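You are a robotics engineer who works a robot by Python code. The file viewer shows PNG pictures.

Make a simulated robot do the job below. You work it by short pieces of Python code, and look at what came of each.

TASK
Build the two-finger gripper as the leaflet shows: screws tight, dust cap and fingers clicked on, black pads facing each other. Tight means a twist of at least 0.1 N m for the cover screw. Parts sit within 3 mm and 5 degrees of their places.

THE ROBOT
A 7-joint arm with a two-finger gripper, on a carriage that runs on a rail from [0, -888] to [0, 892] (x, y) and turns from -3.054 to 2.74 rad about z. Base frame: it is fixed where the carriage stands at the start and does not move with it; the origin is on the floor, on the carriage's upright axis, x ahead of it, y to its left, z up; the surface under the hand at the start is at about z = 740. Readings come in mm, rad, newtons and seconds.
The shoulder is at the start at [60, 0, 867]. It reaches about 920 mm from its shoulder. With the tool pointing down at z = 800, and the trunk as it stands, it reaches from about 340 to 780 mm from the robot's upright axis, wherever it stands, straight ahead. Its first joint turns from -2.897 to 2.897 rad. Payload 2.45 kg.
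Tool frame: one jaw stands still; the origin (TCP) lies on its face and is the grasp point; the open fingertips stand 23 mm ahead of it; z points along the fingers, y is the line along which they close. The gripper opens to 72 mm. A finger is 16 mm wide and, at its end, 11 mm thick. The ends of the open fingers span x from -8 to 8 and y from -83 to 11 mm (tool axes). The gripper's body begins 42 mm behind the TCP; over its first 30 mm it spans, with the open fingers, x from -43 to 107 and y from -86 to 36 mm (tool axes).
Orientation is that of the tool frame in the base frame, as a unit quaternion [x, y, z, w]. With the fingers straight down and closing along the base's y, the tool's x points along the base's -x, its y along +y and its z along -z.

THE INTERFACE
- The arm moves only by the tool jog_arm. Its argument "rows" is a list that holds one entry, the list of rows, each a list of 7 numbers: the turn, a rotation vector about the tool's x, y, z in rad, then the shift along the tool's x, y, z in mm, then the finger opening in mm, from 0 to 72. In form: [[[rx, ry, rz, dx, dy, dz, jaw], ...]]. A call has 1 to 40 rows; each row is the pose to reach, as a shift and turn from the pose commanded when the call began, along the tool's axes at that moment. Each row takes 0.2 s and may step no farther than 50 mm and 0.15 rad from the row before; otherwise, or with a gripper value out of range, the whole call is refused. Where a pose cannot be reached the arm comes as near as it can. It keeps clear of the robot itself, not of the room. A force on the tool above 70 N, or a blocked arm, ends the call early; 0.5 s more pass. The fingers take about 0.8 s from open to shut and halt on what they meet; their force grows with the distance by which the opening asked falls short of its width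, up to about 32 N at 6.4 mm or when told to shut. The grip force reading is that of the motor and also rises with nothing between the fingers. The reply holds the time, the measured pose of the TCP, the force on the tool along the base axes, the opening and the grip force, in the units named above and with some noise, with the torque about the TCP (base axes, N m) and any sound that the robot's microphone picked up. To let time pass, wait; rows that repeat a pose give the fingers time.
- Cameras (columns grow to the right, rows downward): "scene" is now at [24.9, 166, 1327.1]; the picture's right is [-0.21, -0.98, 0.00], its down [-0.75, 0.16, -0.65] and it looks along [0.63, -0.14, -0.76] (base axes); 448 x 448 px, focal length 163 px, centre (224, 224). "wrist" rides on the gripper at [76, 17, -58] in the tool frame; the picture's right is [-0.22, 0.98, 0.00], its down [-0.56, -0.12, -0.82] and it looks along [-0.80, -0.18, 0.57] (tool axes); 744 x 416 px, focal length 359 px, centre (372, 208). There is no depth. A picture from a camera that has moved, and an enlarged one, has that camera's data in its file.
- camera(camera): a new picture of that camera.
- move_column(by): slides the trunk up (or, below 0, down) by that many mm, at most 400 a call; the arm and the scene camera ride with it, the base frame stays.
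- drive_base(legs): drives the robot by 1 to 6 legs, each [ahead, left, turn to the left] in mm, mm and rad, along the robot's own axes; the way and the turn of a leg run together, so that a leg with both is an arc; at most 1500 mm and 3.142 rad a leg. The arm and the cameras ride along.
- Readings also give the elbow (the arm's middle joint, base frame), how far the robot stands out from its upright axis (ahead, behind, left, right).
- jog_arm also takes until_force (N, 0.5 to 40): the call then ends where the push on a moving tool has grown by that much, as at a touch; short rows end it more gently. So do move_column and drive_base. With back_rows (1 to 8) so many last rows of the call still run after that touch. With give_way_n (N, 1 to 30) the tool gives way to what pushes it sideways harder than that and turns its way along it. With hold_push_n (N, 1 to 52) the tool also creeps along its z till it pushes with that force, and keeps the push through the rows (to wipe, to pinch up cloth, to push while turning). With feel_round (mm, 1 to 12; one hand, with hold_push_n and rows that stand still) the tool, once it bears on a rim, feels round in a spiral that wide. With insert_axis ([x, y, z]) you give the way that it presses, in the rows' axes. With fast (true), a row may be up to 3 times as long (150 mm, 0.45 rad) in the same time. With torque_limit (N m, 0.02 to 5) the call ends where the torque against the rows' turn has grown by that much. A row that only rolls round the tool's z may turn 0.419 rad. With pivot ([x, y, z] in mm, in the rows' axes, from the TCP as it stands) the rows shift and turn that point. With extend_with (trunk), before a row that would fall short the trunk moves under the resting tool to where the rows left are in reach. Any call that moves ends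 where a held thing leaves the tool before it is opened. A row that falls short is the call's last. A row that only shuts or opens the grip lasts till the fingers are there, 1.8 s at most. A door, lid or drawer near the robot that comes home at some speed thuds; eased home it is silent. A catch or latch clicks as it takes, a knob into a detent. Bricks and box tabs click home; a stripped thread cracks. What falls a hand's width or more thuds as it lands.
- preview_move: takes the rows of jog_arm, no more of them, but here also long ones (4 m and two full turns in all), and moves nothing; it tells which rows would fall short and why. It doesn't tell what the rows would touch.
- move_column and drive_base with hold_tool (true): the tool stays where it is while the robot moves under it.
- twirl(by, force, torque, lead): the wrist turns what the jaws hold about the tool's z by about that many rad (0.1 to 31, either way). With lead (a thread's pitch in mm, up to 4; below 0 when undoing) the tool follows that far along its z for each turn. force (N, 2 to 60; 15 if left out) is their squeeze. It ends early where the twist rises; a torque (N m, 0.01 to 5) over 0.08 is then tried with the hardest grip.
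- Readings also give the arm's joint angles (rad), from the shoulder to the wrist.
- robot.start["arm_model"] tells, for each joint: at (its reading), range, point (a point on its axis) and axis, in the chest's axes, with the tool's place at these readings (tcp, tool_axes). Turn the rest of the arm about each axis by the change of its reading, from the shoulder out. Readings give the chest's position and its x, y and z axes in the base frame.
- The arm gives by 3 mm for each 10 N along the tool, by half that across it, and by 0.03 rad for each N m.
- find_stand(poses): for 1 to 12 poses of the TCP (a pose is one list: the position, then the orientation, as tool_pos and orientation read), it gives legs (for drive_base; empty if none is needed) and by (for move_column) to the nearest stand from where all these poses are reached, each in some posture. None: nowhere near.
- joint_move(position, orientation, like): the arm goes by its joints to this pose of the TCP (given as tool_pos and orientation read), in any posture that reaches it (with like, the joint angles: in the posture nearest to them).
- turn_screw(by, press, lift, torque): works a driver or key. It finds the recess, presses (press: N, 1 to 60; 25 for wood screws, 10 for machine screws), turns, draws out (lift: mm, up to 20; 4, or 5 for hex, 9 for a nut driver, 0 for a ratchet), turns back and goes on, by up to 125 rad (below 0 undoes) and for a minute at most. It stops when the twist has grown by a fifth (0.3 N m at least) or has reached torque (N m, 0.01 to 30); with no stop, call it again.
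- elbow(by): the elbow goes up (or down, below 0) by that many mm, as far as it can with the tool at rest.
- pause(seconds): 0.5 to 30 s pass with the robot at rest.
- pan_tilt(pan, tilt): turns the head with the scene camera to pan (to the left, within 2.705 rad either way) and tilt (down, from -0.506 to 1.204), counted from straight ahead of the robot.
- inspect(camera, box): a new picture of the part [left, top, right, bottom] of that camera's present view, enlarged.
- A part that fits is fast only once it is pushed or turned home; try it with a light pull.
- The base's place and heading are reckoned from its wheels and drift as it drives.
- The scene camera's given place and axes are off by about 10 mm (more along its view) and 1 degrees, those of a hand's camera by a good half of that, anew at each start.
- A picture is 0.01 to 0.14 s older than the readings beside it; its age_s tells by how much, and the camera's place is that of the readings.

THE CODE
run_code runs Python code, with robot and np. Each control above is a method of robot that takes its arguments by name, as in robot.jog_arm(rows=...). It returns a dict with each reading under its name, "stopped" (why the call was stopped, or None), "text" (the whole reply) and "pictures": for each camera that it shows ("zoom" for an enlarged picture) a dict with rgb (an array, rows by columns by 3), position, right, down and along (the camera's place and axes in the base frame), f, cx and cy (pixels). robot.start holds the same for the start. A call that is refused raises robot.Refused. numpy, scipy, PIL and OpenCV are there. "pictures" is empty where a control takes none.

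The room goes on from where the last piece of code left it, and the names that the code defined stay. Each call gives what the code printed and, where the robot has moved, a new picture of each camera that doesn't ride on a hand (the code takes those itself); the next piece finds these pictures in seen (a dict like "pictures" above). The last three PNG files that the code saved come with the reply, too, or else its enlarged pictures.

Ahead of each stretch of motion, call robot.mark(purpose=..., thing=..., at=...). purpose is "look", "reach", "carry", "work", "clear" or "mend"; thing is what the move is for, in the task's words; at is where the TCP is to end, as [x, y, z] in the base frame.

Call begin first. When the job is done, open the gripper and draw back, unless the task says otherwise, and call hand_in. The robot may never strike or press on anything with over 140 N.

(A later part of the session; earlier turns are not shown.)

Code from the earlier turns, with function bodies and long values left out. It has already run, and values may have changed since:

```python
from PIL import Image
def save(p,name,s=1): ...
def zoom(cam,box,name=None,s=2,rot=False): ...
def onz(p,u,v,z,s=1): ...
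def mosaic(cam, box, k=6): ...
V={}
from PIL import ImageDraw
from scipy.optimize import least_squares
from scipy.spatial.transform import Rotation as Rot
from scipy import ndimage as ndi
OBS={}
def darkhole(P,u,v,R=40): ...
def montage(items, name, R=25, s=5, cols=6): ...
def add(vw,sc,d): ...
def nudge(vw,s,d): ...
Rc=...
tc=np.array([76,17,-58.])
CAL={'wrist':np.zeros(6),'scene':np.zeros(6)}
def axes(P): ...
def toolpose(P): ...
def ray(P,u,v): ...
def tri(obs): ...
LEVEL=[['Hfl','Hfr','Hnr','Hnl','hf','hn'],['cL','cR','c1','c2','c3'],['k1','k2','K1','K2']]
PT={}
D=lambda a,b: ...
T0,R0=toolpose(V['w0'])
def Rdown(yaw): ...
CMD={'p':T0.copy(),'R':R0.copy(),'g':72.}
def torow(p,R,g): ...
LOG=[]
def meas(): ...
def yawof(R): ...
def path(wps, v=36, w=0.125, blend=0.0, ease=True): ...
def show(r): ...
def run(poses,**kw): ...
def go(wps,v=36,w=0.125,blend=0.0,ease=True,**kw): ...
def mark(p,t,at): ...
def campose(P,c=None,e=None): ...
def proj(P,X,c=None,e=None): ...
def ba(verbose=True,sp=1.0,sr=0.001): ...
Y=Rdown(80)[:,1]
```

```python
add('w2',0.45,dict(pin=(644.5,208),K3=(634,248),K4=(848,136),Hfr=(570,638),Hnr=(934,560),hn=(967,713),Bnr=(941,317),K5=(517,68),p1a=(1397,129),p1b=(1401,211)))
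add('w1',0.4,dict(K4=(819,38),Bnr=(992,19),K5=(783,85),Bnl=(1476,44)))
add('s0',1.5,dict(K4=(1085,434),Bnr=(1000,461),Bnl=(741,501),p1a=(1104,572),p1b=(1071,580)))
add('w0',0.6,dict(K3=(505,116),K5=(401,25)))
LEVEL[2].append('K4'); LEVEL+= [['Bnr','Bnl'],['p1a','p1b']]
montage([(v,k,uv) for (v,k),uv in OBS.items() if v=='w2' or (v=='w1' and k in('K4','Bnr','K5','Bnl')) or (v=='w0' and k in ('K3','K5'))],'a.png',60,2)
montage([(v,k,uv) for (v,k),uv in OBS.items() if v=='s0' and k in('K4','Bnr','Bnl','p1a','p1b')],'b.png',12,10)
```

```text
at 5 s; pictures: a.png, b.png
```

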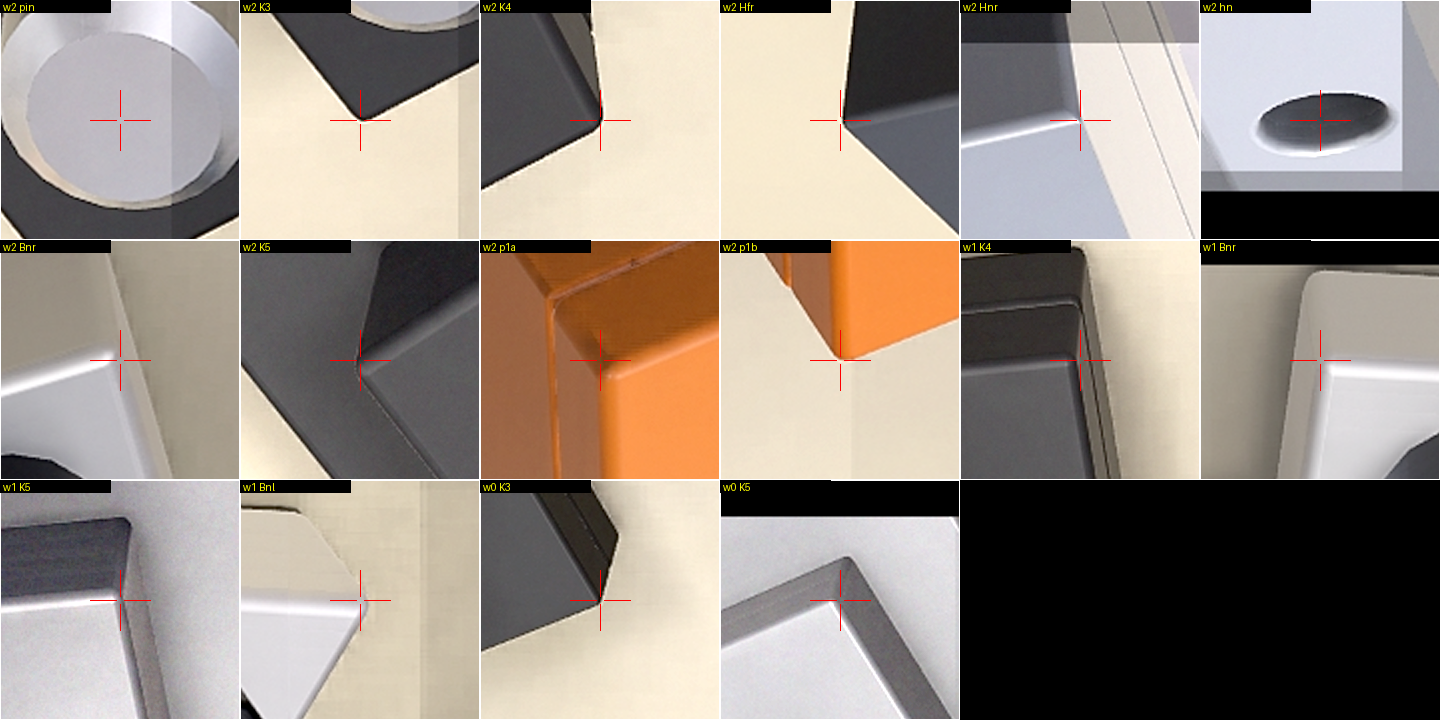

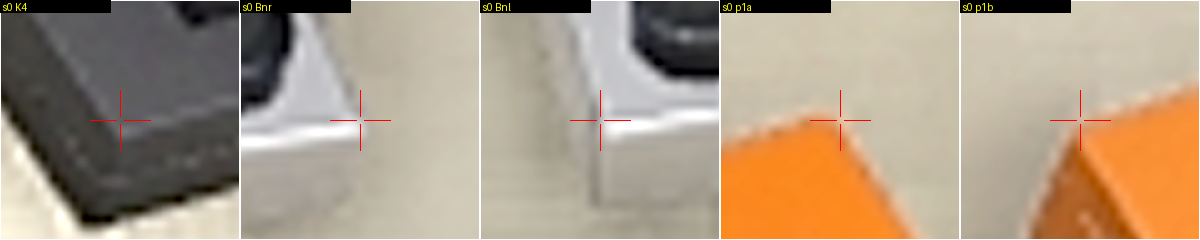

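```python
nudge('w2',2,dict(pin=(4,-4),K3=(1,4),K4=(4,8),Hfr=(1,3),Hnr=(0,1),hn=(4,2),Bnr=(-7,-1),K5=(-3,12),p1a=(4,13),p1b=(2,3)))
nudge('w1',2,dict(K4=(-4,2),Bnr=(5,4),K5=(-1,-3),Bnl=(9,9)))
nudge('w0',2,dict(K3=(1,4),K5=(-5,-3)))
nudge('s0',10,dict(K4=(-3,17),Bnr=(5,5),Bnl=(2,7),p1a=(-15,-10),p1b=(-4,8)))
ba(1,0.05,0.0001); ba(2)
print(D('Hfl','Hfr'),D('Hfr','Hnr'),D('hf','hn'),D('c1','c2'),D('c2','c3'),D('cL','cR'))
def toolray(P,u,v):
    c=CAL['wrist']; o=tc+Rc@c[:3]; d=Rc@Rot.from_rotvec(c[3:]).as_matrix()@np.array([(u-P['cx'])/P['f'],(v-P['cy'])/P['f'],1]); return o,d/np.linalg.norm(d)
def ontool(P,u,v,ax,val):
    o,d=toolray(P,u,v); return o+d*(val-o[ax])/d[ax]
print(tc+Rc@CAL['wrist'][:3])
print(ontool(V['w0f'],1366,70,0,8),ontool(V['w0f'],480,219,0,8),ontool(V['w0f'],605,337,0,-8))
print(ontool(V['w1'],557/.4,335/.4,0,8),ontool(V['w1'],613/.4,411/.4,0,-8))
print(ontool(V['w2'],491/.45,354/.45,0,8),ontool(V['w2'],540/.45,445/.45,0,-8))
```

```text
cost 18235.48923800458 101
[  4.19   1.58  -2.16 -47.26 -37.62  82.84  -9.48  -4.88  23.29  38.43   3.78  76.59] 
 [0.23 2.63 1.85 0.74 1.2  1.18 0.79 2.24 2.5  1.32 1.12 1.45]
s0 [0. 0. 0. 0. 0. 0.] rms 1.46 worst Hfl 4.3
w0 [-0.   -0.2   0.16  0.19 -0.48 -0.24] rms 19.83 worst K5 115.3
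w1 [-0.03  0.24 -0.23 -0.74  0.11  0.53] rms 12.34 worst K5 69.1
w2 [ 0.03 -0.04  0.07 -0.07  0.52 -0.3 ] rms 23.91 worst K5 95.2
cost 15834.79547811354 101
[ -9.69   2.15  -0.06 -28.25  10.18  74.97  24.15  -7.43   6.38  24.25 -46.34  45.44] 
 [1.33 2.8  2.08 1.26 4.39 3.16 2.76 2.64 3.65 1.58 3.53 4.14]
s0 [0. 0. 0. 0. 0. 0.] rms 1.55 worst Hfr 4.3
w0 [ -3.62  -4.88   2.17   2.13 -13.82   5.3 ] rms 18.45 worst K5 108.5
w1 [  2.58   5.85  -4.42 -19.27 -12.65  -2.19] rms 10.11 worst K5 49.9
w2 [  0.97  -0.57   2.25 -16.22  24.14  -3.84] rms 21.92 worst K5 78.7
Bnl [450.34  44.64 763.55] [1.19 1.16 3.6 ]
Bnr [439.57 -84.1  763.74] [1.04 1.07 3.6 ]
Hfl [532.41  38.79 816.72] [1.22 1.17 3.49]
Hfr [520.49 -88.46 815.98] [1.06 1.08 3.49]
Hnl [457.9   40.33 816.65] [1.17 1.14 3.49]
Hnr [449.69 -83.25 816.5 ] [1.03 1.05 3.49]
K1 [ 500.25 -255.86  761.57] [1.47 1.52 3.61]
K2 [ 457.26 -258.87  761.57] [1.47 1.52 3.61]
K3 [ 486.79 -123.87  761.56] [1.08 1.11 3.61]
K4 [ 443.39 -127.79  761.86] [1.09 1.13 3.61]
K5 [ 492.74 -144.51  715.65] [1.13 1.16 3.74]
c1 [652.25 235.13 763.11] [2.2  2.03 3.62]
c2 [673.45 163.08 763.03] [1.99 1.83 3.62]
c3 [546.32 118.79 762.85] [1.5  1.41 3.62]
c4 [524.89 188.74 762.92] [1.75 1.65 3.62]
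cL [589.74 206.27 763.02] [1.92 1.79 3.62]
cR [607.35 146.61 762.96] [1.73 1.61 3.62]
cb [597.91 175.64 774.66] [1.82 1.69 3.6 ]
gear [ 569.77 -336.72  748.34] [2.09 2.1  3.79]
hc [490.59 -22.69 802.67] [1.07 1.05 3.53]
hf [521.28 -24.36 816.59] [1.09 1.07 3.49]
hn [459.3  -22.13 816.86] [1.04 1.04 3.49]
k1 [ 473.41 -192.14  761.57] [1.24 1.28 3.61]
k2 [ 476.81 -234.43  761.57] [1.38 1.43 3.61]
p1a [362.27 -96.83 775.02] [1.19 1.22 3.57]
p1b [360.19 -79.74 775.14] [1.18 1.21 3.57]
pin [ 468.71 -151.48  792.96] [1.13 1.16 3.54]
127.8128223323429 70.99207986878582 62.019205623178244 75.10723824950952 134.62097854412335 62.20125651504642
[ 76.95   7.29 -59.79]
[ 8.   -8.23 17.55] [  8.   -84.26  25.65] [ -8.   -85.2   25.12]
[  8.   -49.64  21.82] [ -8.   -50.79  21.95]
[  8.   -32.82  20.08] [ -8.   -34.13  20.21]
at 5 s; pictures: none, as the robot has not moved
```

```python
del OBS[('w2','K5')]
CAL={'wrist':np.zeros(6),'scene':np.zeros(6)}
for v in V: V[v].pop('e',None)
ba(1,0.05,0.0001); ba(2)
print(D('Hfl','Hfr'),D('Hfr','Hnr'),D('hf','hn'),D('c1','c2'),D('c2','c3'),D('cL','cR'))
def fingers():
    print(tc+Rc@CAL['wrist'][:3])
    print(ontool(V['w0f'],1366,70,0,8),ontool(V['w0f'],480,219,0,8),ontool(V['w0f'],605,337,0,-8))
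    print(ontool(V['w1'],557/.4,335/.4,0,8),ontool(V['w1'],613/.4,411/.4,0,-8))
    print(ontool(V['w2'],491/.45,354/.45,0,8),ontool(V['w2'],540/.45,445/.45,0,-8))
fingers()
```

```text
cost 62.769340749315994 99
[  1.55   2.61  -0.45   0.54   5.47   0.23   1.7   -2.63  21.36   3.8   -9.12 -16.17] 
 [0.23 2.63 1.86 0.82 1.23 1.3  0.8  2.24 2.51 1.36 1.13 1.57]
s0 [0. 0. 0. 0. 0. 0.] rms 0.22 worst Hfr 0.5
w0 [ 0.02 -0.05 -0.01 -0.06 -0.02  0.05] rms 0.71 worst K5 1.9
w1 [-0.03  0.06  0.1   0.09 -0.03 -0.06] rms 0.85 worst K4 2.8
w2 [ 0.01 -0.01 -0.09 -0.07 -0.    0.01] rms 1.02 worst hn 2.8
cost 29.089984483100228 99
[  1.73   2.29  -1.15   1.38   2.26   2.22  -1.89  -2.3   19.23   3.91  -4.41 -13.  ] 
 [1.32 2.78 2.11 1.29 4.33 3.23 2.79 2.67 3.65 1.6  3.57 4.13]
s0 [0. 0. 0. 0. 0. 0.] rms 0.21 worst pin 0.6
w0 [ 0.21 -0.05  0.69  0.1  -0.6   0.27] rms 0.39 worst K5 1.5
w1 [-0.26 -0.09  0.49 -0.02  0.14 -0.94] rms 0.47 worst K4 1.5
w2 [-0.17  0.16 -0.97 -0.48  0.03  0.68] rms 0.45 worst Bnr 1.2
Bnl [432.22  44.5  755.6 ] [1.19 1.17 3.61]
Bnr [431.11 -83.78 755.6 ] [1.05 1.06 3.61]
Hfl [511.89  41.14 811.18] [1.18 1.15 3.49]
Hfr [510.92 -81.78 811.17] [1.05 1.06 3.49]
Hnl [440.59  41.58 811.19] [1.17 1.15 3.49]
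Hnr [439.6  -81.1  811.19] [1.04 1.05 3.49]
K1 [ 498.62 -260.19  757.47] [1.5  1.54 3.61]
K2 [ 455.68 -266.13  757.48] [1.51 1.55 3.61]
K3 [ 479.46 -122.72  757.49] [1.08 1.1  3.61]
K4 [ 436.58 -128.63  757.47] [1.1  1.12 3.61]
K5 [ 444.71 -137.48  765.54] [1.15 1.14 3.63]
c1 [613.83 228.03 750.19] [2.04 1.94 3.64]
c2 [638.53 161.02 750.21] [1.85 1.75 3.64]
c3 [522.65 118.36 750.19] [1.44 1.39 3.64]
c4 [497.81 185.24 750.21] [1.68 1.63 3.64]
cL [557.87 201.26 750.2 ] [1.82 1.74 3.64]
cR [578.42 145.18 750.2 ] [1.63 1.56 3.64]
cb [568.2  173.28 761.33] [1.72 1.65 3.62]
gear [ 560.45 -330.16  757.69] [2.01 2.05 3.74]
hc [475.76 -19.99 797.31] [1.06 1.04 3.53]
hf [505.74 -20.24 811.19] [1.06 1.05 3.49]
hn [445.98 -19.72 811.19] [1.05 1.04 3.49]
k1 [ 467.55 -194.54  757.47] [1.26 1.28 3.61]
k2 [ 473.75 -238.86  757.47] [1.41 1.44 3.61]
p1a [ 356.44 -102.39  766.12] [1.21 1.22 3.58]
p1b [353.95 -86.06 766.14] [1.21 1.22 3.58]
pin [ 461.44 -150.15  791.14] [1.13 1.15 3.53]
122.92251460175478 71.32990839506202 59.75952090346532 71.42161814038559 123.4796277666807 59.7256192178294
[ 75.26  18.61 -60.53]
[ 8.    0.8  20.07] [  8.   -73.39  21.01] [ -8.   -74.06  21.41]
[  8.   -40.26  20.44] [ -8.   -40.9   21.25]
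[  8.   -23.78  20.28] [ -8.   -24.51  20.97]
at 5 s; pictures: none, as the robot has not moved
```

```python
FING=[('w0f',(1366,70),None,None,0),('w0f',None,(480,219),(605,337),72),('w1',None,(557/.4,335/.4),(613/.4,411/.4),39.7),('w2',None,(491/.45,354/.45),(540/.45,445/.45),22.7)]
def fres(c):
    o=tc+Rc@c[:3]; A=Rc@Rot.from_rotvec(c[3:]).as_matrix(); r=[]
    def hit(vw,uv,x):
        P=V[vw]; d=A@np.array([(uv[0]-P['cx'])/P['f'],(uv[1]-P['cy'])/P['f'],1]); return o+d*(x-o[0])/d[0]
    zs=[]
    for vw,f0,a,b,g in FING:
        if f0: q=hit(vw,f0,8); r.append((q[1]-0.6)/0.4); zs.append(q[2])
        else:
            qa,qb=hit(vw,a,8),hit(vw,b,-8); r+=[((qa[1]+qb[1])/2+g+0.6)/0.8,(qa[1]-qb[1])/0.6]; zs+=[qa[2],qb[2]]
    zs=np.array(zs); return r+list((zs-zs.mean())/0.4)+[(zs.mean()-22.7)/0.4]
def ba(verbose=True,sp=0.3,sr=0.0005):
    names=sorted({k for (_,k) in OBS if sum(1 for (_,k2) in OBS if k2==k)>1})
    X0=np.array([tri([(v,uv) for (v,k2),uv in OBS.items() if k2==k]) for k in names])
    views=sorted({v for (v,k) in OBS if k in names}); wv=[v for v in views if V[v]['cam']=='wrist']
    ob={v:([names.index(k) for (v2,k) in OBS if v2==v and k in names],np.array([uv for (v2,k),uv in OBS.items() if v2==v and k in names])) for v in views}
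    sg={v:np.hypot(0.3,0.09*V[v]['f']/np.linalg.norm(X0[ob[v][0]]-V[v]['position'],axis=1))[:,None] for v in views}
    n0=12+6*len(wv)
    def f(x):
        c={'wrist':x[:6],'scene':x[6:12]}; E=x[12:n0].reshape(-1,6); X=x[n0:].reshape(-1,3); r=[]
        for v in views:
            e=E[wv.index(v)] if v in wv else np.zeros(6)
            r+=list(((proj(V[v],X[ob[v][0]],c[V[v]['cam']],e)-ob[v][1])/sg[v]).ravel())
        r+=fres(x[:6])+list(x[:3]/3.5)+list(x[3:6]/0.007)+list(x[6:9]/[8,8,20])+list(x[9:12]/0.013)+list((E/np.array([sp]*3+[sr]*3)).ravel())
        for L in LEVEL:
            z=np.array([X[names.index(k)][2] for k in L if k in names])
            if len(z)>1: r+=list((z-z.mean())/0.05)
        return np.array(r)
    s=least_squares(f,np.r_[CAL['wrist'],CAL['scene'],np.zeros(6*len(wv)),X0.ravel()],x_scale='jac',loss='soft_l1',f_scale=2)
    CAL['wrist']=s.x[:6];CAL['scene']=s.x[6:12]; PT.update(zip(names,s.x[n0:].reshape(-1,3)))
    for i,v in enumerate(wv): V[v]['e']=s.x[12+6*i:18+6*i]
    sd=np.sqrt(np.diag(np.linalg.inv(s.jac.T@s.jac))); m=np.array([1,1,1,1e3,1e3,1e3])
    if verbose:
        print('cost',s.cost,len(s.fun)-len(s.x)); print(s.x[:12]*np.tile(m,2),'\n',sd[:12]*np.tile(m,2))
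        for v in views:
            res=proj(V[v],s.x[n0:].reshape(-1,3)[ob[v][0]])-ob[v][1]; nr=np.linalg.norm(res,axis=1)
            print(v,V[v].get('e',0)*m,'rms',round(float(np.sqrt((res**2).mean())),2),'worst',names[ob[v][0][nr.argmax()]],round(nr.max(),1))
        if verbose>1:
            for i,k in enumerate(names): print(k,PT[k],sd[n0+3*i:n0+3+3*i])
ba(2); fingers()
print(D('Hfl','Hfr'),D('Hfr','Hnr'),D('hf','hn'),D('c1','c2'),D('c2','c3'),D('cL','cR'))
def circ(c,r,n=48,R=np.eye(3)):
    a=np.linspace(0,2*np.pi,n+1); return np.asarray(c)+np.c_[r*np.cos(a),r*np.sin(a),0*a]@R.T
def overlay(vw,lines,name,margin=80,size=1300,gamma=0.7):
    P=V[vw]; uv=[proj(P,L) for L in lines]; al=np.vstack(uv)
    l,t=np.maximum(al.min(0)-margin,0).astype(int); r_,b=np.minimum(al.max(0)+margin,P['rgb'].shape[1::-1]).astype(int)
    s=min(size/(r_-l),size*0.8/(b-t)); im=Image.fromarray(((P['rgb'][t:b,l:r_]/255.)**gamma*255).astype(np.uint8)).resize((round((r_-l)*s),round((b-t)*s)),Image.BICUBIC)
    d=ImageDraw.Draw(im)
    for q in uv: d.line([tuple(x) for x in (q-[l,t])*s],fill=(255,0,0))
    im.save(name); print(name,vw,'origin',l,t,'scale',round(s,4)); return (l,t,s)
p=PT['pin']; Z=np.array([0,0,1.])
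overlay('w2',[circ(p,3),circ(p-1*Z,4),circ([p[0],p[1],PT['K5'][2]],4)],'a.png')
overlay('w1',[circ(PT['hc'],4.25),circ(PT['hn'],3.25),circ(PT['hf'],3.25)],'b.png')
```

```text
cost 41.82845917124553 114
[  1.19   0.34   0.97   1.36   6.32  -1.31   0.4   -0.33  23.39   4.05  -7.03 -17.46] 
 [0.43 0.36 0.68 0.98 2.31 1.83 1.41 1.17 1.39 1.59 1.99 2.28]
s0 [0. 0. 0. 0. 0. 0.] rms 0.24 worst pin 0.7
w0 [ 0.09 -0.16  0.06 -0.16 -0.35  0.29] rms 0.26 worst K5 1.1
w1 [-0.1  -0.01  0.5   0.18  0.1  -0.63] rms 0.45 worst K5 1.5
w2 [ 0.    0.18 -0.67 -0.29  0.04  0.21] rms 0.63 worst K4 1.7
Bnl [431.72  44.   753.56] [0.53 0.44 0.69]
Bnr [431.4  -83.78 753.57] [0.36 0.31 0.69]
Hfl [511.18  41.17 808.94] [0.52 0.43 0.64]
Hfr [510.99 -81.27 808.94] [0.35 0.35 0.64]
Hnl [440.1   41.2  808.95] [0.51 0.41 0.64]
Hnr [439.85 -81.02 808.95] [0.35 0.29 0.64]
K1 [ 499.71 -259.29  755.48] [0.61 0.53 0.7 ]
K2 [ 456.88 -265.37  755.48] [0.62 0.51 0.7 ]
K3 [ 479.79 -122.34  755.49] [0.37 0.32 0.7 ]
K4 [ 437.1  -128.43  755.47] [0.38 0.32 0.7 ]
K5 [ 445.27 -137.22  763.34] [0.43 0.34 0.77]
c1 [611.46 227.63 748.32] [1.07 0.85 0.74]
c2 [636.35 161.09 748.35] [0.93 0.78 0.74]
c3 [521.34 117.98 748.31] [0.71 0.56 0.73]
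c4 [496.29 184.54 748.34] [0.87 0.69 0.73]
cL [555.86 200.67 748.33] [0.94 0.74 0.73]
cR [576.67 144.99 748.34] [0.82 0.67 0.73]
cb [566.34 172.93 759.35] [0.88 0.7  0.73]
gear [ 561.46 -328.42  755.91] [0.88 0.81 0.89]
hc [475.54 -19.95 795.12] [0.41 0.33 0.67]
hf [505.41 -20.03 808.95] [0.41 0.36 0.64]
hn [445.88 -19.83 808.96] [0.39 0.32 0.64]
k1 [ 468.35 -193.97  755.47] [0.47 0.39 0.7 ]
k2 [ 474.79 -238.11  755.47] [0.56 0.47 0.7 ]
p1a [ 357.09 -102.73  764.09] [0.45 0.42 0.67]
p1b [354.53 -86.45 764.1 ] [0.45 0.43 0.67]
pin [ 461.97 -149.79  789.07] [0.39 0.32 0.66]
[ 74.77  17.94 -57.72]
[ 8.    0.6  22.19] [  8.   -72.42  22.6 ] [ -8.   -73.25  23.22]
[  8.   -39.92  22.27] [ -8.   -40.6   23.26]
[  8.   -23.7   22.23] [ -8.   -24.41  23.07]
122.4413882767501 71.13967516508261 59.53215819629525 71.03836666398423 122.82221158097624 59.442258036839156
a.png w2 origin 1289 93 scale 2.1095
b.png w1 origin 2858 427 scale 1.6275
at 5 s; pictures: a.png, b.png
```

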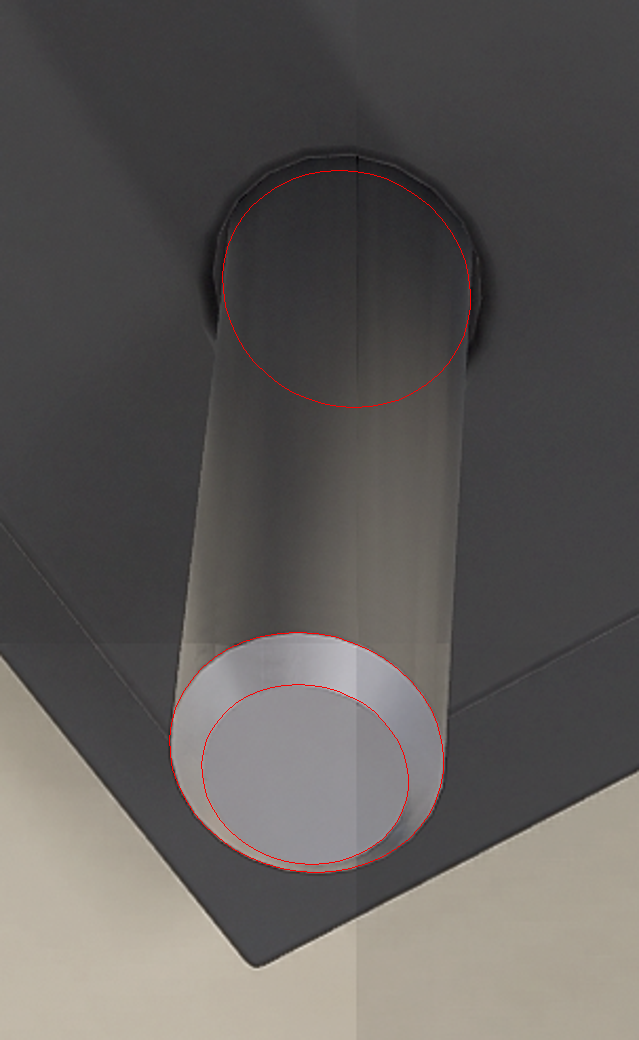

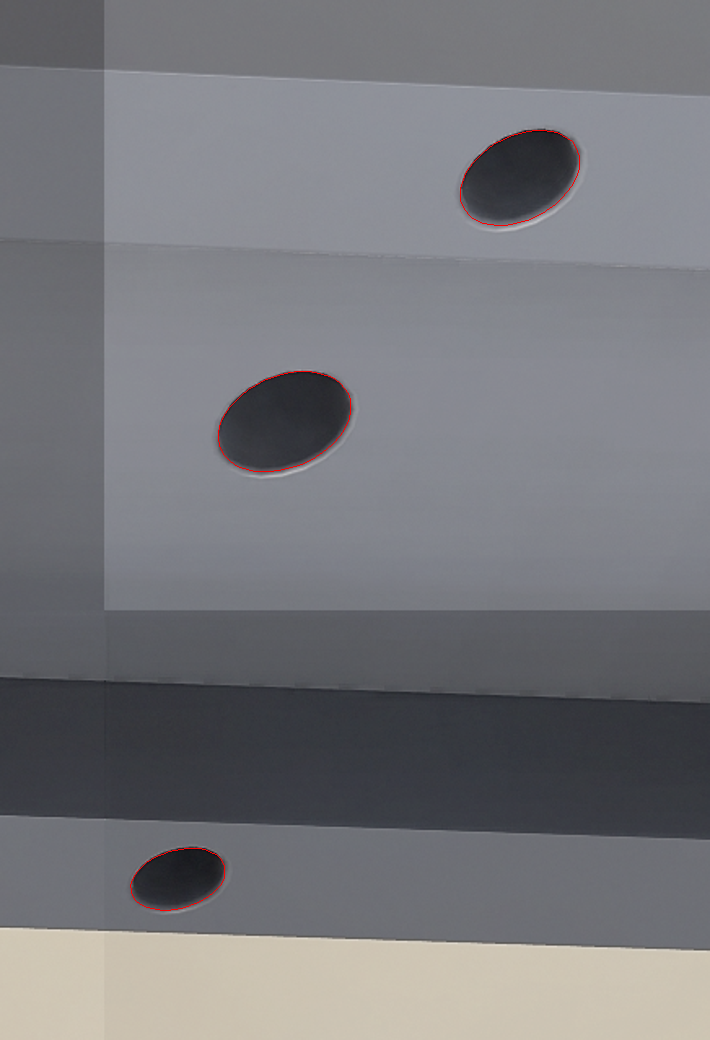

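```python
E=np.array([0,0.1,-0.5])
def off():
    p,R=meas(); return p+E-CMD['p']
def tp(vw):
    P=V[vw]; e=P.get('e',np.zeros(6)); R=Rot.from_rotvec(e[3:]).as_matrix()@axes(P)@Rc.T; return np.array(P['position'])+e[:3]-R@tc,R
def look(vw,box=[250,0,494,200],k=6):
    V[vw]=mosaic('wrist',box,k); V[vw]['e']=np.r_[E,0,0,0]; return V[vw]
o=off(); print(o)
pin=PT['pin'].copy()
r=go([(pin+8*Z+5.3*Y-o,None,20)],v=25)
look('w3'); T,R=tp('w3'); print((pin-T)@R)
overlay('w3',[circ(pin,3),circ(pin-1*Z,4),circ([pin[0],pin[1],PT['K5'][2]],4)],'a.png',300)
```

```text
[-0.61  0.89  2.19]
t=6.0 stop=None meas=[ 456.84 -148.93  795.07] yaw=79.98 tilt=[-0.5  -0.16] cmd=[ 457.36 -149.75  794.89] rd=[455.5, -148.0, 793.7] F=[-0.2, -0.8, 0.1] M=[0.01, 0.0, 0.0] gap=19.9 gf=0.1
    ["joints allow a turn about the tool's z of: [6.283, -1.745]"]
[ 0.05 -5.22  5.5 ]
a.png w3 origin 197 363 scale 1.2425
at 6 s; pictures: scene, a.png
```

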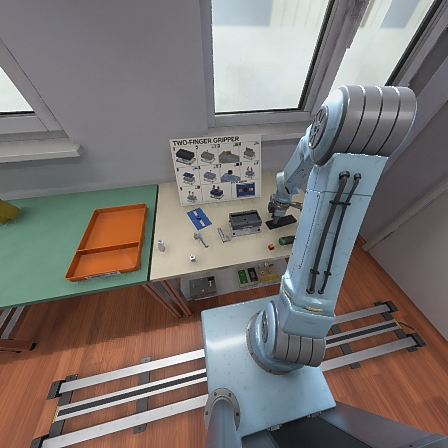

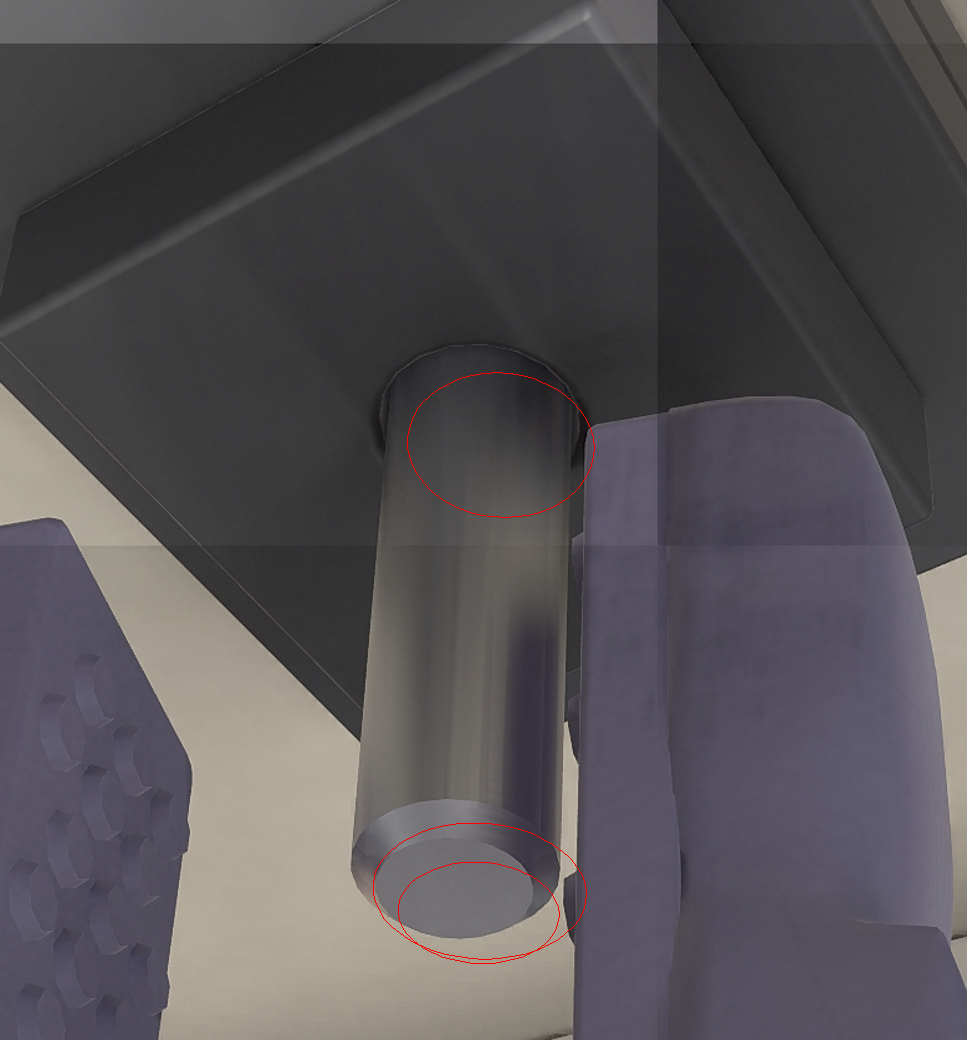

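```python
def addo(vw,lts,d):
    for k,uv in d.items(): OBS[(vw,k)]=np.array(uv,float)/lts[2]+lts[:2]
addo('w3',(197,363,1.2425),dict(pin=(455,888),K6=(-5,338),K7=(589,10)))
OBS[('w2','K6')]=np.array([517,68])/.45+np.array([-3,12])/2
add('w1',0.4,dict(K7=(673,94),K6=(704,191))); add('w0',0.6,dict(K7=(314,64)))
LEVEL.append(['K5','K6','K7'])
ba(1,1.0,0.001)
CM={'w1':np.array([400,-115,920.]),'w2':np.array([451.62,-150.31,845]),'w3':CMD['p'].copy(),'w0':T0}
for v in ['w0','w1','w2','w3']: print(v,tp(v)[0]-CM[v],tp(v)[1][:2,2]*1e3)
T,R=tp('w3'); print((PT['pin']-T)@R,PT['pin'],PT['hc']); fingers()
print(D('Hfl','Hfr'),D('Hfr','Hnr'),D('hf','hn'),D('c1','c2'),D('c2','c3'),D('cL','cR'))
montage([(v,k,uv) for (v,k),uv in OBS.items() if k in('K6','K7')],'a.png',60,2)
save(V['w3'],'b.png',0.8)
```

```text
cost 45.5528574952885 125
[  1.36   0.53  -0.27   1.46   7.4   -1.83   0.32  -0.08  20.1    3.89  -7.81 -18.08] 
 [0.5  0.4  0.95 1.19 3.14 2.27 1.97 1.38 2.6  1.64 2.71 2.92]
s0 [0. 0. 0. 0. 0. 0.] rms 0.24 worst pin 0.7
w0 [-0.1  -0.35  0.62 -0.08 -0.48  0.03] rms 0.4 worst K7 1.9
w1 [ 0.14 -0.45  0.38  0.13  0.2  -0.92] rms 0.53 worst K7 2.1
w2 [ 0.44  0.38 -1.23 -0.33  0.04  0.61] rms 0.57 worst Bnr 1.6
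w3 [-0.52  0.43  0.11 -0.05  0.08  0.03] rms 0.87 worst pin 1.3
w0 [-0.07 -0.36  0.66] [-0.44 -0.53]
w1 [0.2  1.18 2.13] [-0.74  0.62]
w2 [-0.21  1.17  1.43] [ 2.24 -0.08]
w3 [-1.05  1.25  0.29] [-0.59 -0.21]
[ 0.59 -5.79  6.25] [ 461.9  -150.09  788.92] [475.38 -19.68 795.06]
[ 75.62  18.31 -58.59]
[ 8.    0.85 22.32] [  8.   -72.96  22.65] [ -8.   -73.58  23.1 ]
[  8.   -40.13  22.36] [ -8.   -40.67  23.17]
[  8.   -23.73  22.33] [ -8.   -24.34  22.99]
122.98619483431908 71.40943247360289 59.805401214087965 71.37559963370654 123.39804779071042 59.72385560299153
at 6 s; pictures: a.png, b.png
```

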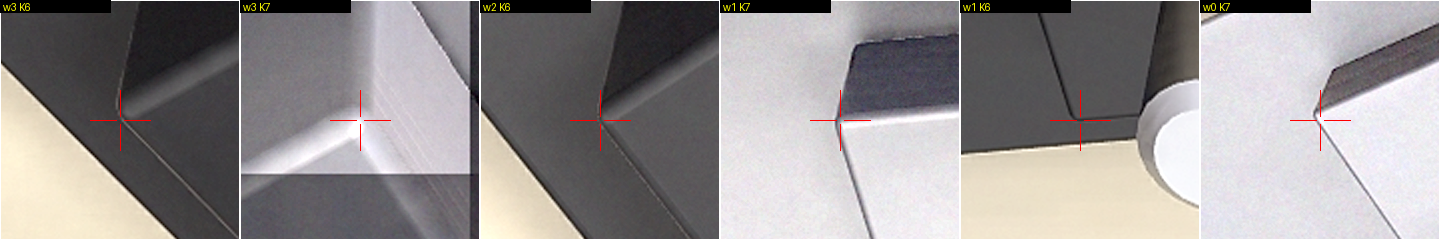

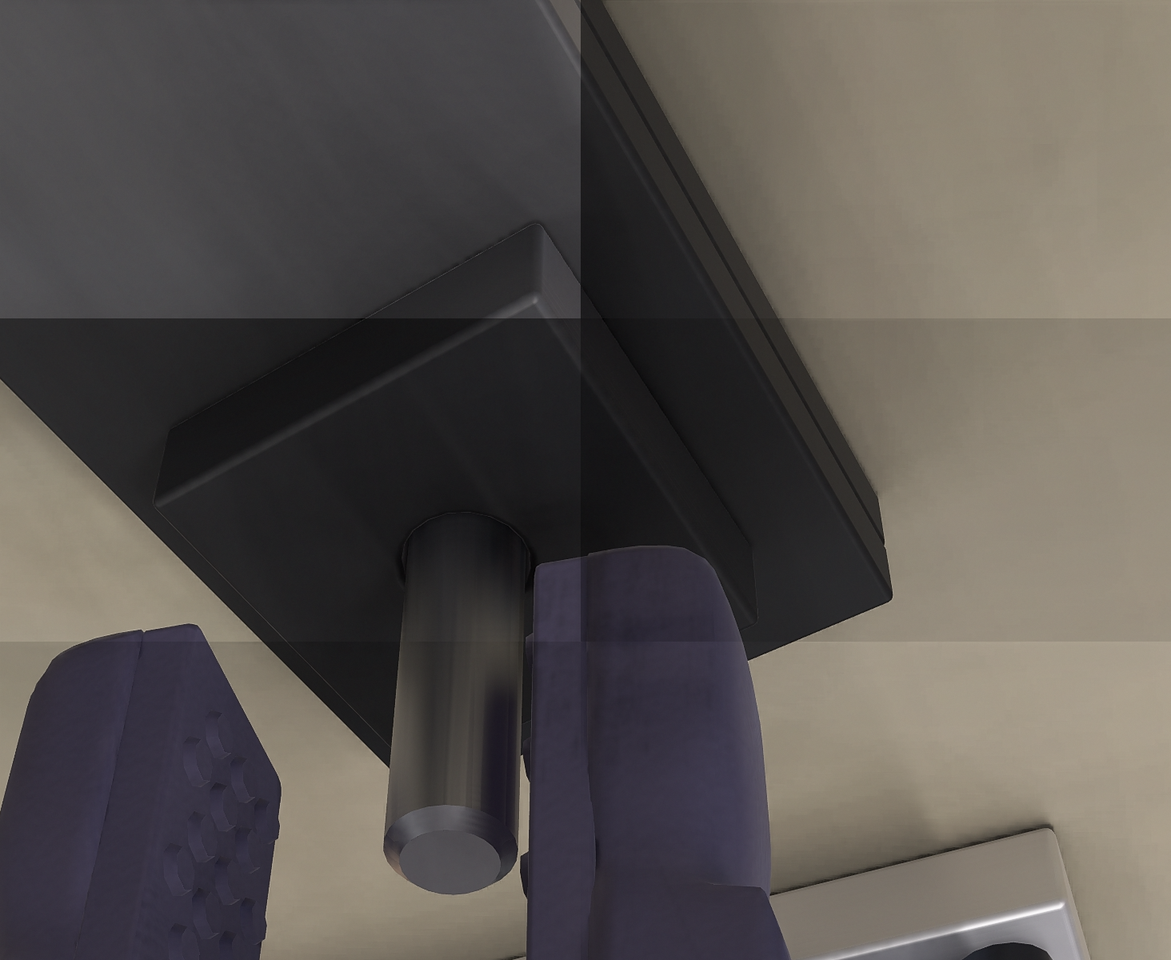

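```python
E=np.zeros(3)
def rel(d,g=None,rot=None):
    R=CMD['R'] if rot is None else CMD['R']@Rot.from_rotvec(rot).as_matrix()
    return (CMD['p']+CMD['R']@np.array(d,float),R,CMD['g'] if g is None else g)
r=run([rel([0.5,-1.9,0],12),rel([0.5,-1.9,0],0)])
if 4<r['finger_gap']<9.5:
    hc=PT['hc'].copy(); tgt=np.array([hc[0]+0.5,hc[1]+3.8-1.2,858])
    mark('carry','shaft',[tgt[0],tgt[1],828])
    p0=CMD['p'].copy()
    r=go([(p0+25*Z,None,None,14),(p0+[3,15,80],65,None),([tgt[0],tgt[1]-15,875],8,None),(tgt,0,None,18)],blend=0.8)
    look('w4',[130,0,620,270]); save(V['w4'],'a.png',0.5)
```

```text
t=6.6 stop=None meas=[ 459.67 -149.96  794.9 ] yaw=79.96 tilt=[ 1.39 -0.55] cmd=[ 459.15 -150.57  794.89] rd=[458.7, -147.4, 794.1] F=[-0.2, -0.2, -0.3] M=[-0.02, 0.05, 0.03] gap=7.8 gf=31.8
    ["joints allow a turn about the tool's z of: [6.283, -1.745]"]
t=10.1 stop=None meas=[477.49 -17.54 859.98] yaw=0.29 tilt=[1.74 3.09] cmd=[475.88 -17.08 858.  ] rd=[475.4, -17.6, 858.9] F=[-0.4, -0.5, -0.2] M=[-0.03, 0.0, -0.01] gap=7.5 gf=32.2
    ["joints allow a turn about the tool's z of: [5.585, -3.491]"]
at 10 s; pictures: scene, a.png
```

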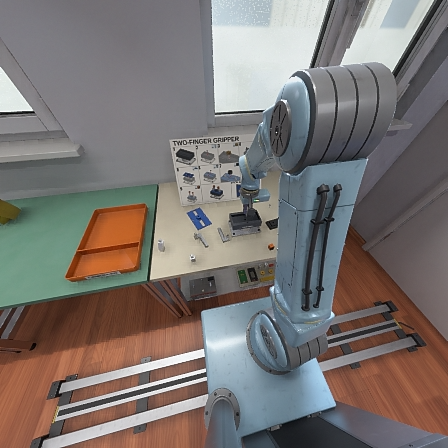

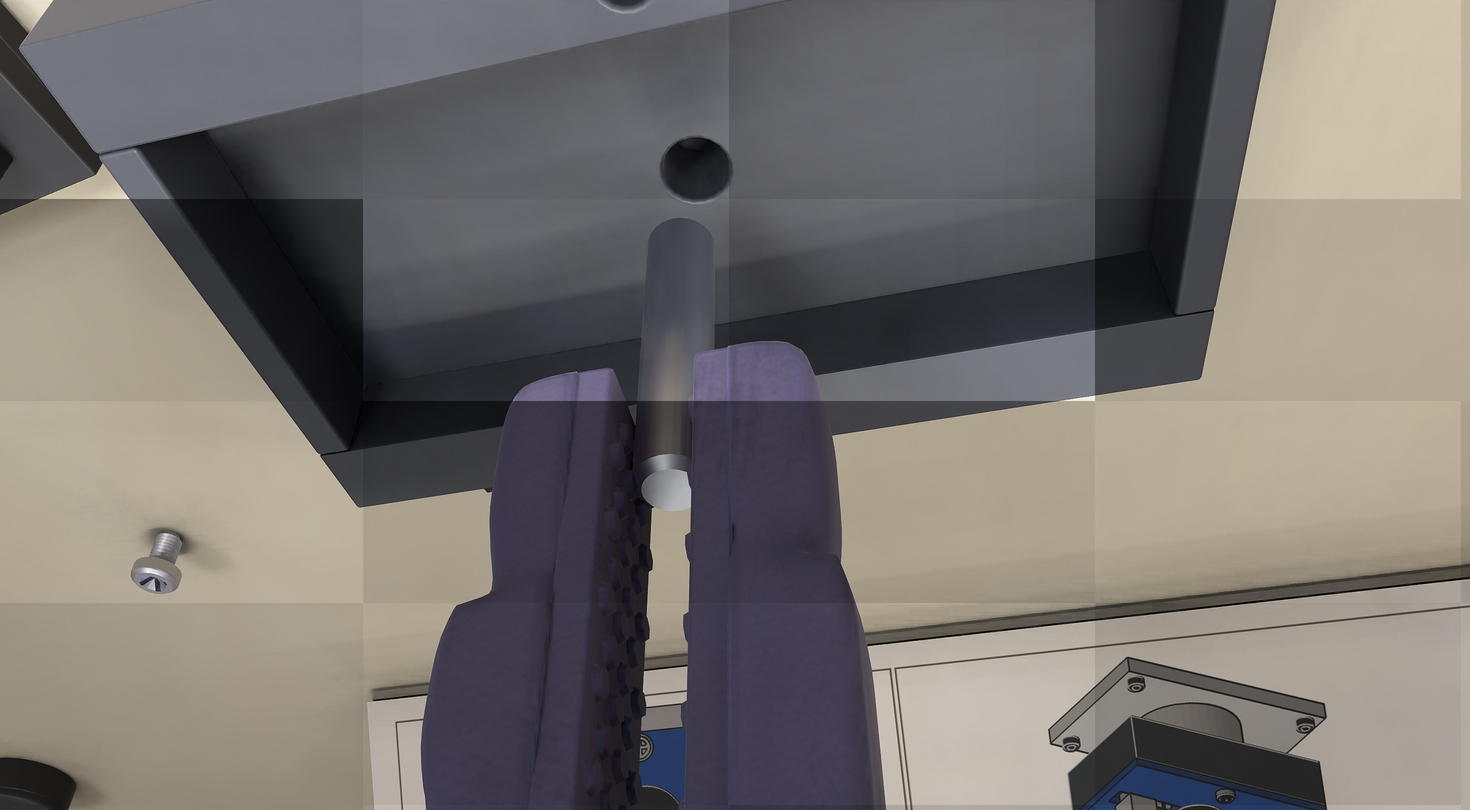

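```python
add('w4',0.5,dict(Hnr=(19,47),Hfr=(358,508),Hfl=(1201,379),hc=(696,170)))
c,ax=darkhole(V['w4'],*OBS[('w4','hc')],85); print(c-OBS[('w4','hc')],ax); OBS[('w4','hc')]=c
montage([(v,k,uv) for (v,k),uv in OBS.items() if v=='w4'],'a.png',80,2)
ba(1,0.7,0.001)
T,R=tp('w4'); print('hole in tool',(PT['hc']-T)@R,T,R[:2,2]*1e3)
q=ontool(V['w4'],671/.5,490/.5,2,6.2); print('pin top in tool',q)
W=lambda L: T+np.asarray(L)@R.T
overlay('w4',[W(circ(q,3)),W(circ(q+[0,0,1],4)),W(circ(q+[0,0,39],4)),circ(PT['hc'],4.25)],'b.png',80)
for n,u,v,z in [('in nr',134,148,808.9),('in fr',350,450,808.9),('in fl',1176,315,808.9),('fl fl',1149,251,795)]: print(n,onz(V['w4'],u,v,z,0.5)-PT['hc'])
```

```text
[-0.88  0.03] (129.61582946777344, 142.28599548339844)
cost 50.74765165863853 133
[  1.3    0.56  -0.     1.67   6.47  -1.35  -0.55  -0.26  20.34   3.95  -7.11 -17.5 ] 
 [0.45 0.39 0.83 1.12 2.79 2.09 1.73 1.28 2.1  1.61 2.38 2.65]
s0 [0. 0. 0. 0. 0. 0.] rms 0.24 worst pin 0.7
w0 [ 0.22  0.16  0.6  -0.14 -0.75  0.23] rms 0.41 worst K7 2.0
w1 [ 0.34 -0.14  0.29  0.17  0.02 -0.73] rms 0.54 worst K5 2.0
w2 [ 0.7   0.28 -1.34 -0.43  0.04  0.58] rms 0.57 worst Bnr 1.6
w3 [-0.26  0.27 -0.04 -0.05  0.09  0.05] rms 0.9 worst K6 1.3
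w4 [-1.24 -0.6   0.2   0.    0.36 -0.49] rms 0.57 worst hc 1.2
hole in tool [ 0.36 -1.57 65.38] [476.22 -18.18 860.15] [1.39 3.09]
pin top in tool [ 6.69 -1.52  6.2 ]
b.png w4 origin 1172 195 scale 1.1441
in nr [-23.95 -56.75  14.13]
in fr [ 23.52 -56.44  14.13]
in fl [23.58 56.76 14.13]
fl fl [24.21 56.64  0.23]
at 10 s; pictures: a.png, b.png
```

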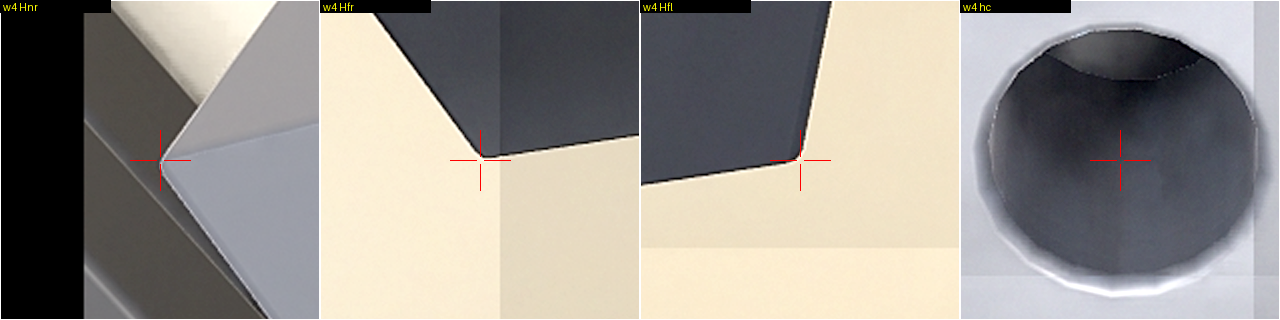

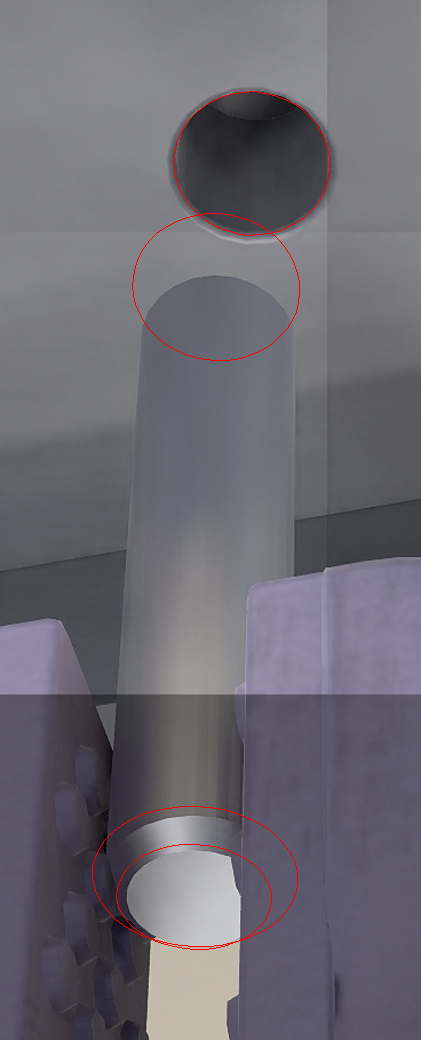

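```python
print(proj(V['w4'],PT['K3'])*0.5)
q=ontool(V['w4'],671/.5,490/.5,0,0.1); print('pin top in tool',q)
overlay('w4',[W(circ(q,3)),W(circ(q+[0,0,1],4)),W(circ(q+[0,0,34],4)),circ(PT['hc'],4.25),circ(PT['hc']-10*Z,4.25)],'b.png',80)
V['s4']=mosaic('scene',[215,180,330,255],6)
overlay('s4',[np.array([PT[k] for k in ['K1','K2','K4','K3','K1']]),W(circ(q+[0,0,34],4)),W(circ(q+[0,0,1],4))],'a.png',60)
print(LOG[-1][0]['text'])
```

```text
[ 98.79 174.81]
pin top in tool [ 0.1  -3.41 12.4 ]
b.png w4 origin 1180 107 scale 1.0473
a.png s4 origin 120 120 scale 3.0093
t: 10.1
tool_pos: [475.4, -17.6, 858.9]
orientation: [-0.002, 1.0, 0.002, 0.002]
force: [-0.4, -0.5, -0.2]
moment: [-0.03, 0.0, -0.01]
finger_gap: 7.5
grasp_force: 32.2
joint angles: [-0.138, 0.311, -0.216, 2.053, -0.145, 0.915, -0.38]
elbow: [221.8, 13.9, 1243.0]
joints allow a turn about the tool's z of: [5.585, -3.491]
trunk travel left (down, up): [-350.0, 240.0]
robot x, y, heading: [1.4, 1.9, -0.001]
stands out: [532.0, 228.0, 1102.0, 1098.0]
chest position: [0.8, -0.3, 867.2]
chest axes: [[1.0, 0.0, 0.0], [0.0, 1.0, 0.0], [0.0, 0.0, 1.0]]
head pan, tilt: [-0.216, 0.869]
at 10 s; pictures: b.png, a.png
```

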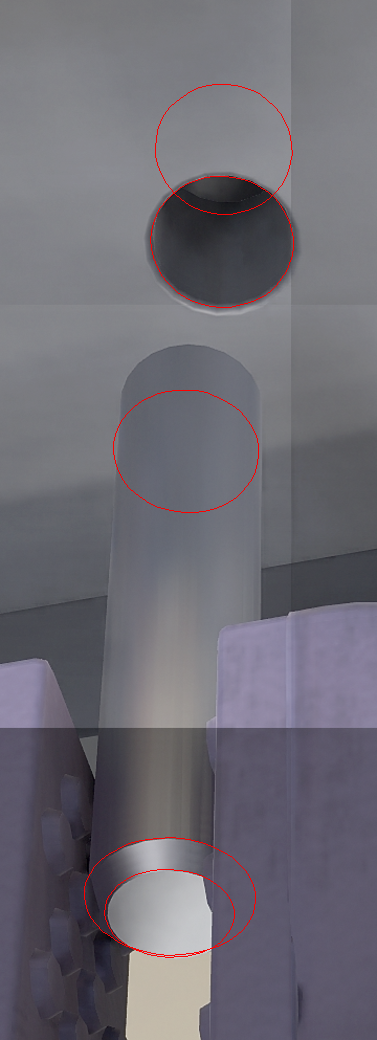

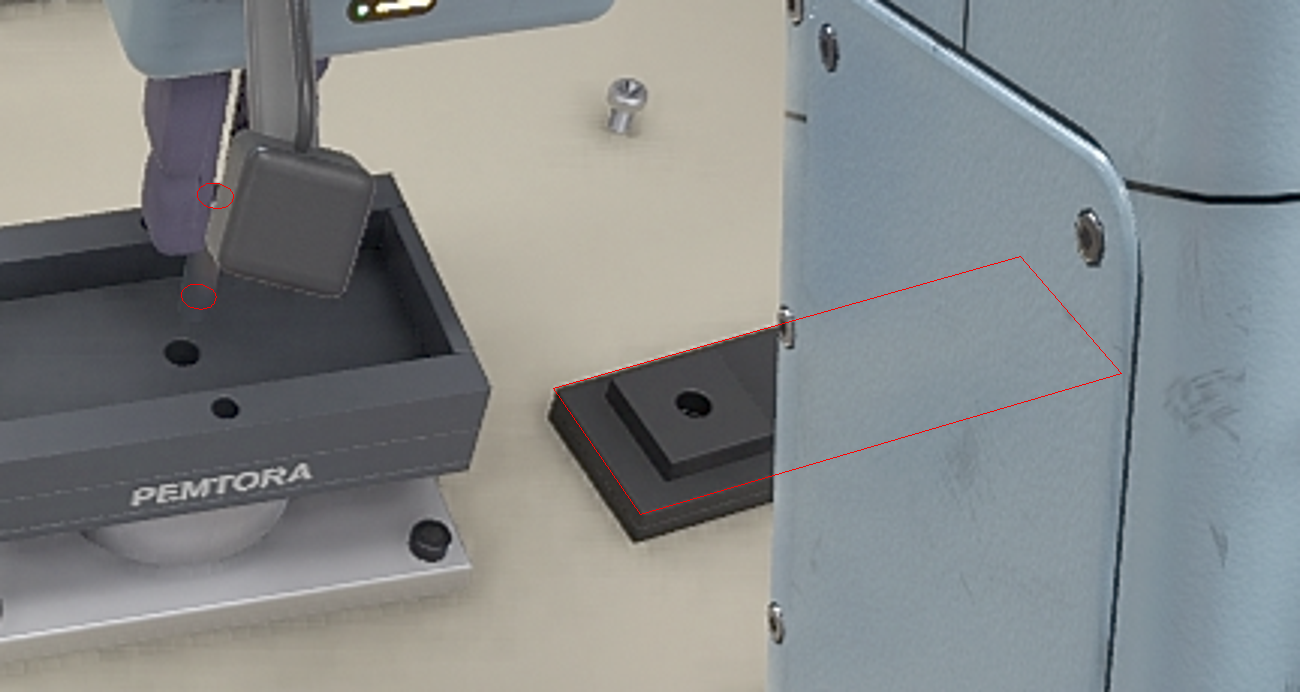

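```python
def edge(P,a,n,L=10,sm=1.0,al=3):
    # strongest colour edge along normal n through a
    a=np.asarray(a,float); n=np.asarray(n,float)/np.linalg.norm(n); t=np.array([-n[1],n[0]]); s=np.arange(-L,L+.01,0.25)
    pts=a[None,None]+s[:,None,None]*n+np.arange(-al,al+1)[None,:,None]*t
    pr=np.stack([ndi.map_coordinates(P['rgb'][...,c],[pts[...,1]-.5,pts[...,0]-.5],order=1,output=float,mode='nearest').mean(1) for c in range(3)],1)
    d=np.linalg.norm(ndi.gaussian_filter1d(pr,sm*4,axis=0,order=1),axis=1); i=d.argmax(); return a+s[i]*n,d[i]*4
def cyl_sil(P,c,ax,r):
    o,_=campose(P); v=o-c; v=v-ax*(v@ax); d=np.linalg.norm(v); v/=d; w=np.cross(ax,v); s=r/d
    return [c+r*(s*v+k*np.sqrt(1-s*s)*w) for k in (-1,1)]
P=V['w4']; ed=[]
for zz in np.arange(15,50,2.):
    for j,X in enumerate(cyl_sil(P,W([q[0],q[1]+0.3,zz]),R[:,2],4)):
        a=proj(P,X)
        if a[0]>1350 and zz<33 or zz<22: continue
        e,s=edge(P,a,[1,0],9); ed.append(e); print(zz,j,e,round(s,1))
top=[];bot=[]
for a in np.radians(np.arange(-170,40,15)):
    c=proj(P,W(q)); x=proj(P,W(q+3*np.array([np.cos(a),np.sin(a),0]))); top.append(edge(P,x,x-c,7,al=1)[0])
for a in np.radians(np.arange(-60,90,15)):
    c=proj(P,W(q+[0,0.3,39.5])); x=proj(P,W(q+[0,0.3,39.5]+4*np.array([np.cos(a),np.sin(a),0]))); bot.append(edge(P,x,x-c,10,al=1)[0])
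def fpin(x):
    c=x[:3]; ax=np.array([x[3],x[4],1]); ax/=np.linalg.norm(ax); r=[]
    for e in ed:
        o,d=toolray(P,*e); n=np.cross(d,ax); r.append(abs((c-o)@n)/np.linalg.norm(n)-4)
    for pts,cc,rr in [(top,c,3),(bot,c+ax*x[5],4)]:
        for e in pts:
            o,d=toolray(P,*e); X=o+d*((cc-o)@ax)/(d@ax); r.append(np.linalg.norm(X-cc)-rr)
    return r
s=least_squares(fpin,np.r_[q,0,0,39.5],loss='soft_l1',f_scale=0.03); print(s.x,s.x[3:5]*57.3,np.abs(s.fun).mean())
ax=np.array([s.x[3],s.x[4],1]); print('tip',s.x[:3]+ax*(s.x[5]+1))
overlay('s4',[W(circ(s.x[:3]+ax*s.x[5],4)),circ(PT['hc'],4.25)],'a.png',25,900,0.5)
```

```text
23.0 0 [1273.2   818.66] 22.5
25.0 0 [1274.93  791.46] 14.1
27.0 0 [1276.86  764.8 ] 15.1
29.0 0 [1278.52  738.69] 12.1
31.0 0 [1280.14  713.1 ] 14.5
33.0 0 [1281.97  688.01] 18.5
33.0 1 [1429.1   694.99] 23.0
35.0 0 [1283.53  663.42] 11.6
35.0 1 [1429.2   670.42] 22.7
37.0 0 [1285.06  639.31] 11.3
37.0 1 [1429.3   646.32] 13.0
39.0 0 [1289.05  615.65] 3.3
39.0 1 [1429.4   622.68] 8.7
41.0 0 [1290.02  592.45] 3.0
41.0 1 [1429.5   599.49] 9.5
43.0 0 [1290.46  569.69] 4.8
43.0 1 [1429.85  576.74] 11.2
45.0 0 [1291.88  547.35] 11.6
45.0 1 [1430.19  554.42] 15.3
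47.0 0 [1293.26  525.43] 12.5
47.0 1 [1430.53  532.5 ] 5.7
49.0 0 [1295.13  503.91] 10.8
49.0 1 [1427.62  510.99] 5.4
[-0.5  -3.49 12.84 -0.01  0.   40.12] [-0.54  0.1 ] 0.08431013620303938
tip [-0.88 -3.42 53.96]
a.png s4 origin 149 194 scale 10.0
at 10 s; pictures: a.png
```

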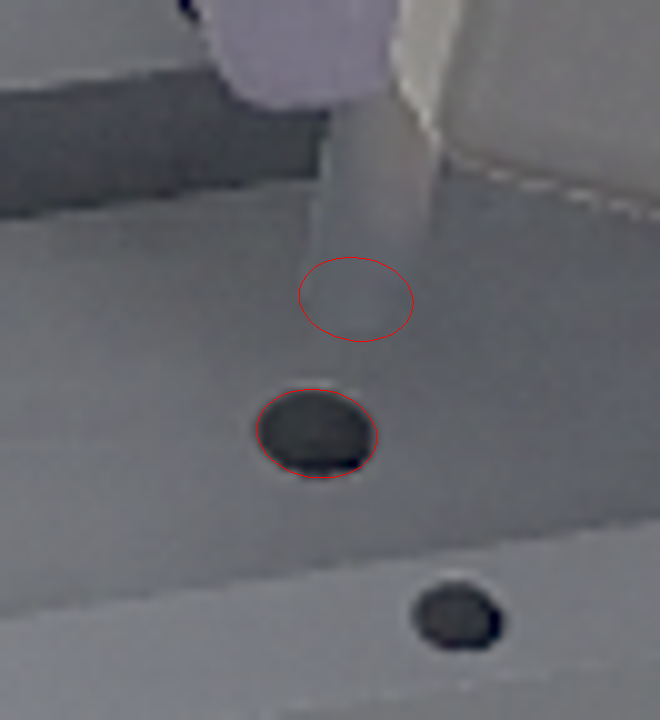

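```python
r=run([rel([0.6,1.3,3]),rel([0.9,1.85,7])]+[rel([0.9,1.85,z]) for z in [9.5,12,14.5,17,19,21,22.5,24,25,26]],until_force=5)
look('w5',[130,0,620,270]); save(V['w5'],'a.png',0.5)
```

```text
t=12.7 stop=None meas=[474.9  -16.55 834.87] yaw=-0.04 tilt=[ 3.6  -0.03] cmd=[474.98 -15.23 832.  ] rd=[474.5, -14.2, 832.5] F=[-0.8, -0.9, 2.7] M=[-0.03, -0.06, -0.03] gap=7.5 gf=31.5
    ["joints allow a turn about the tool's z of: [5.585, -3.491]"]
at 13 s; pictures: scene, a.png
```

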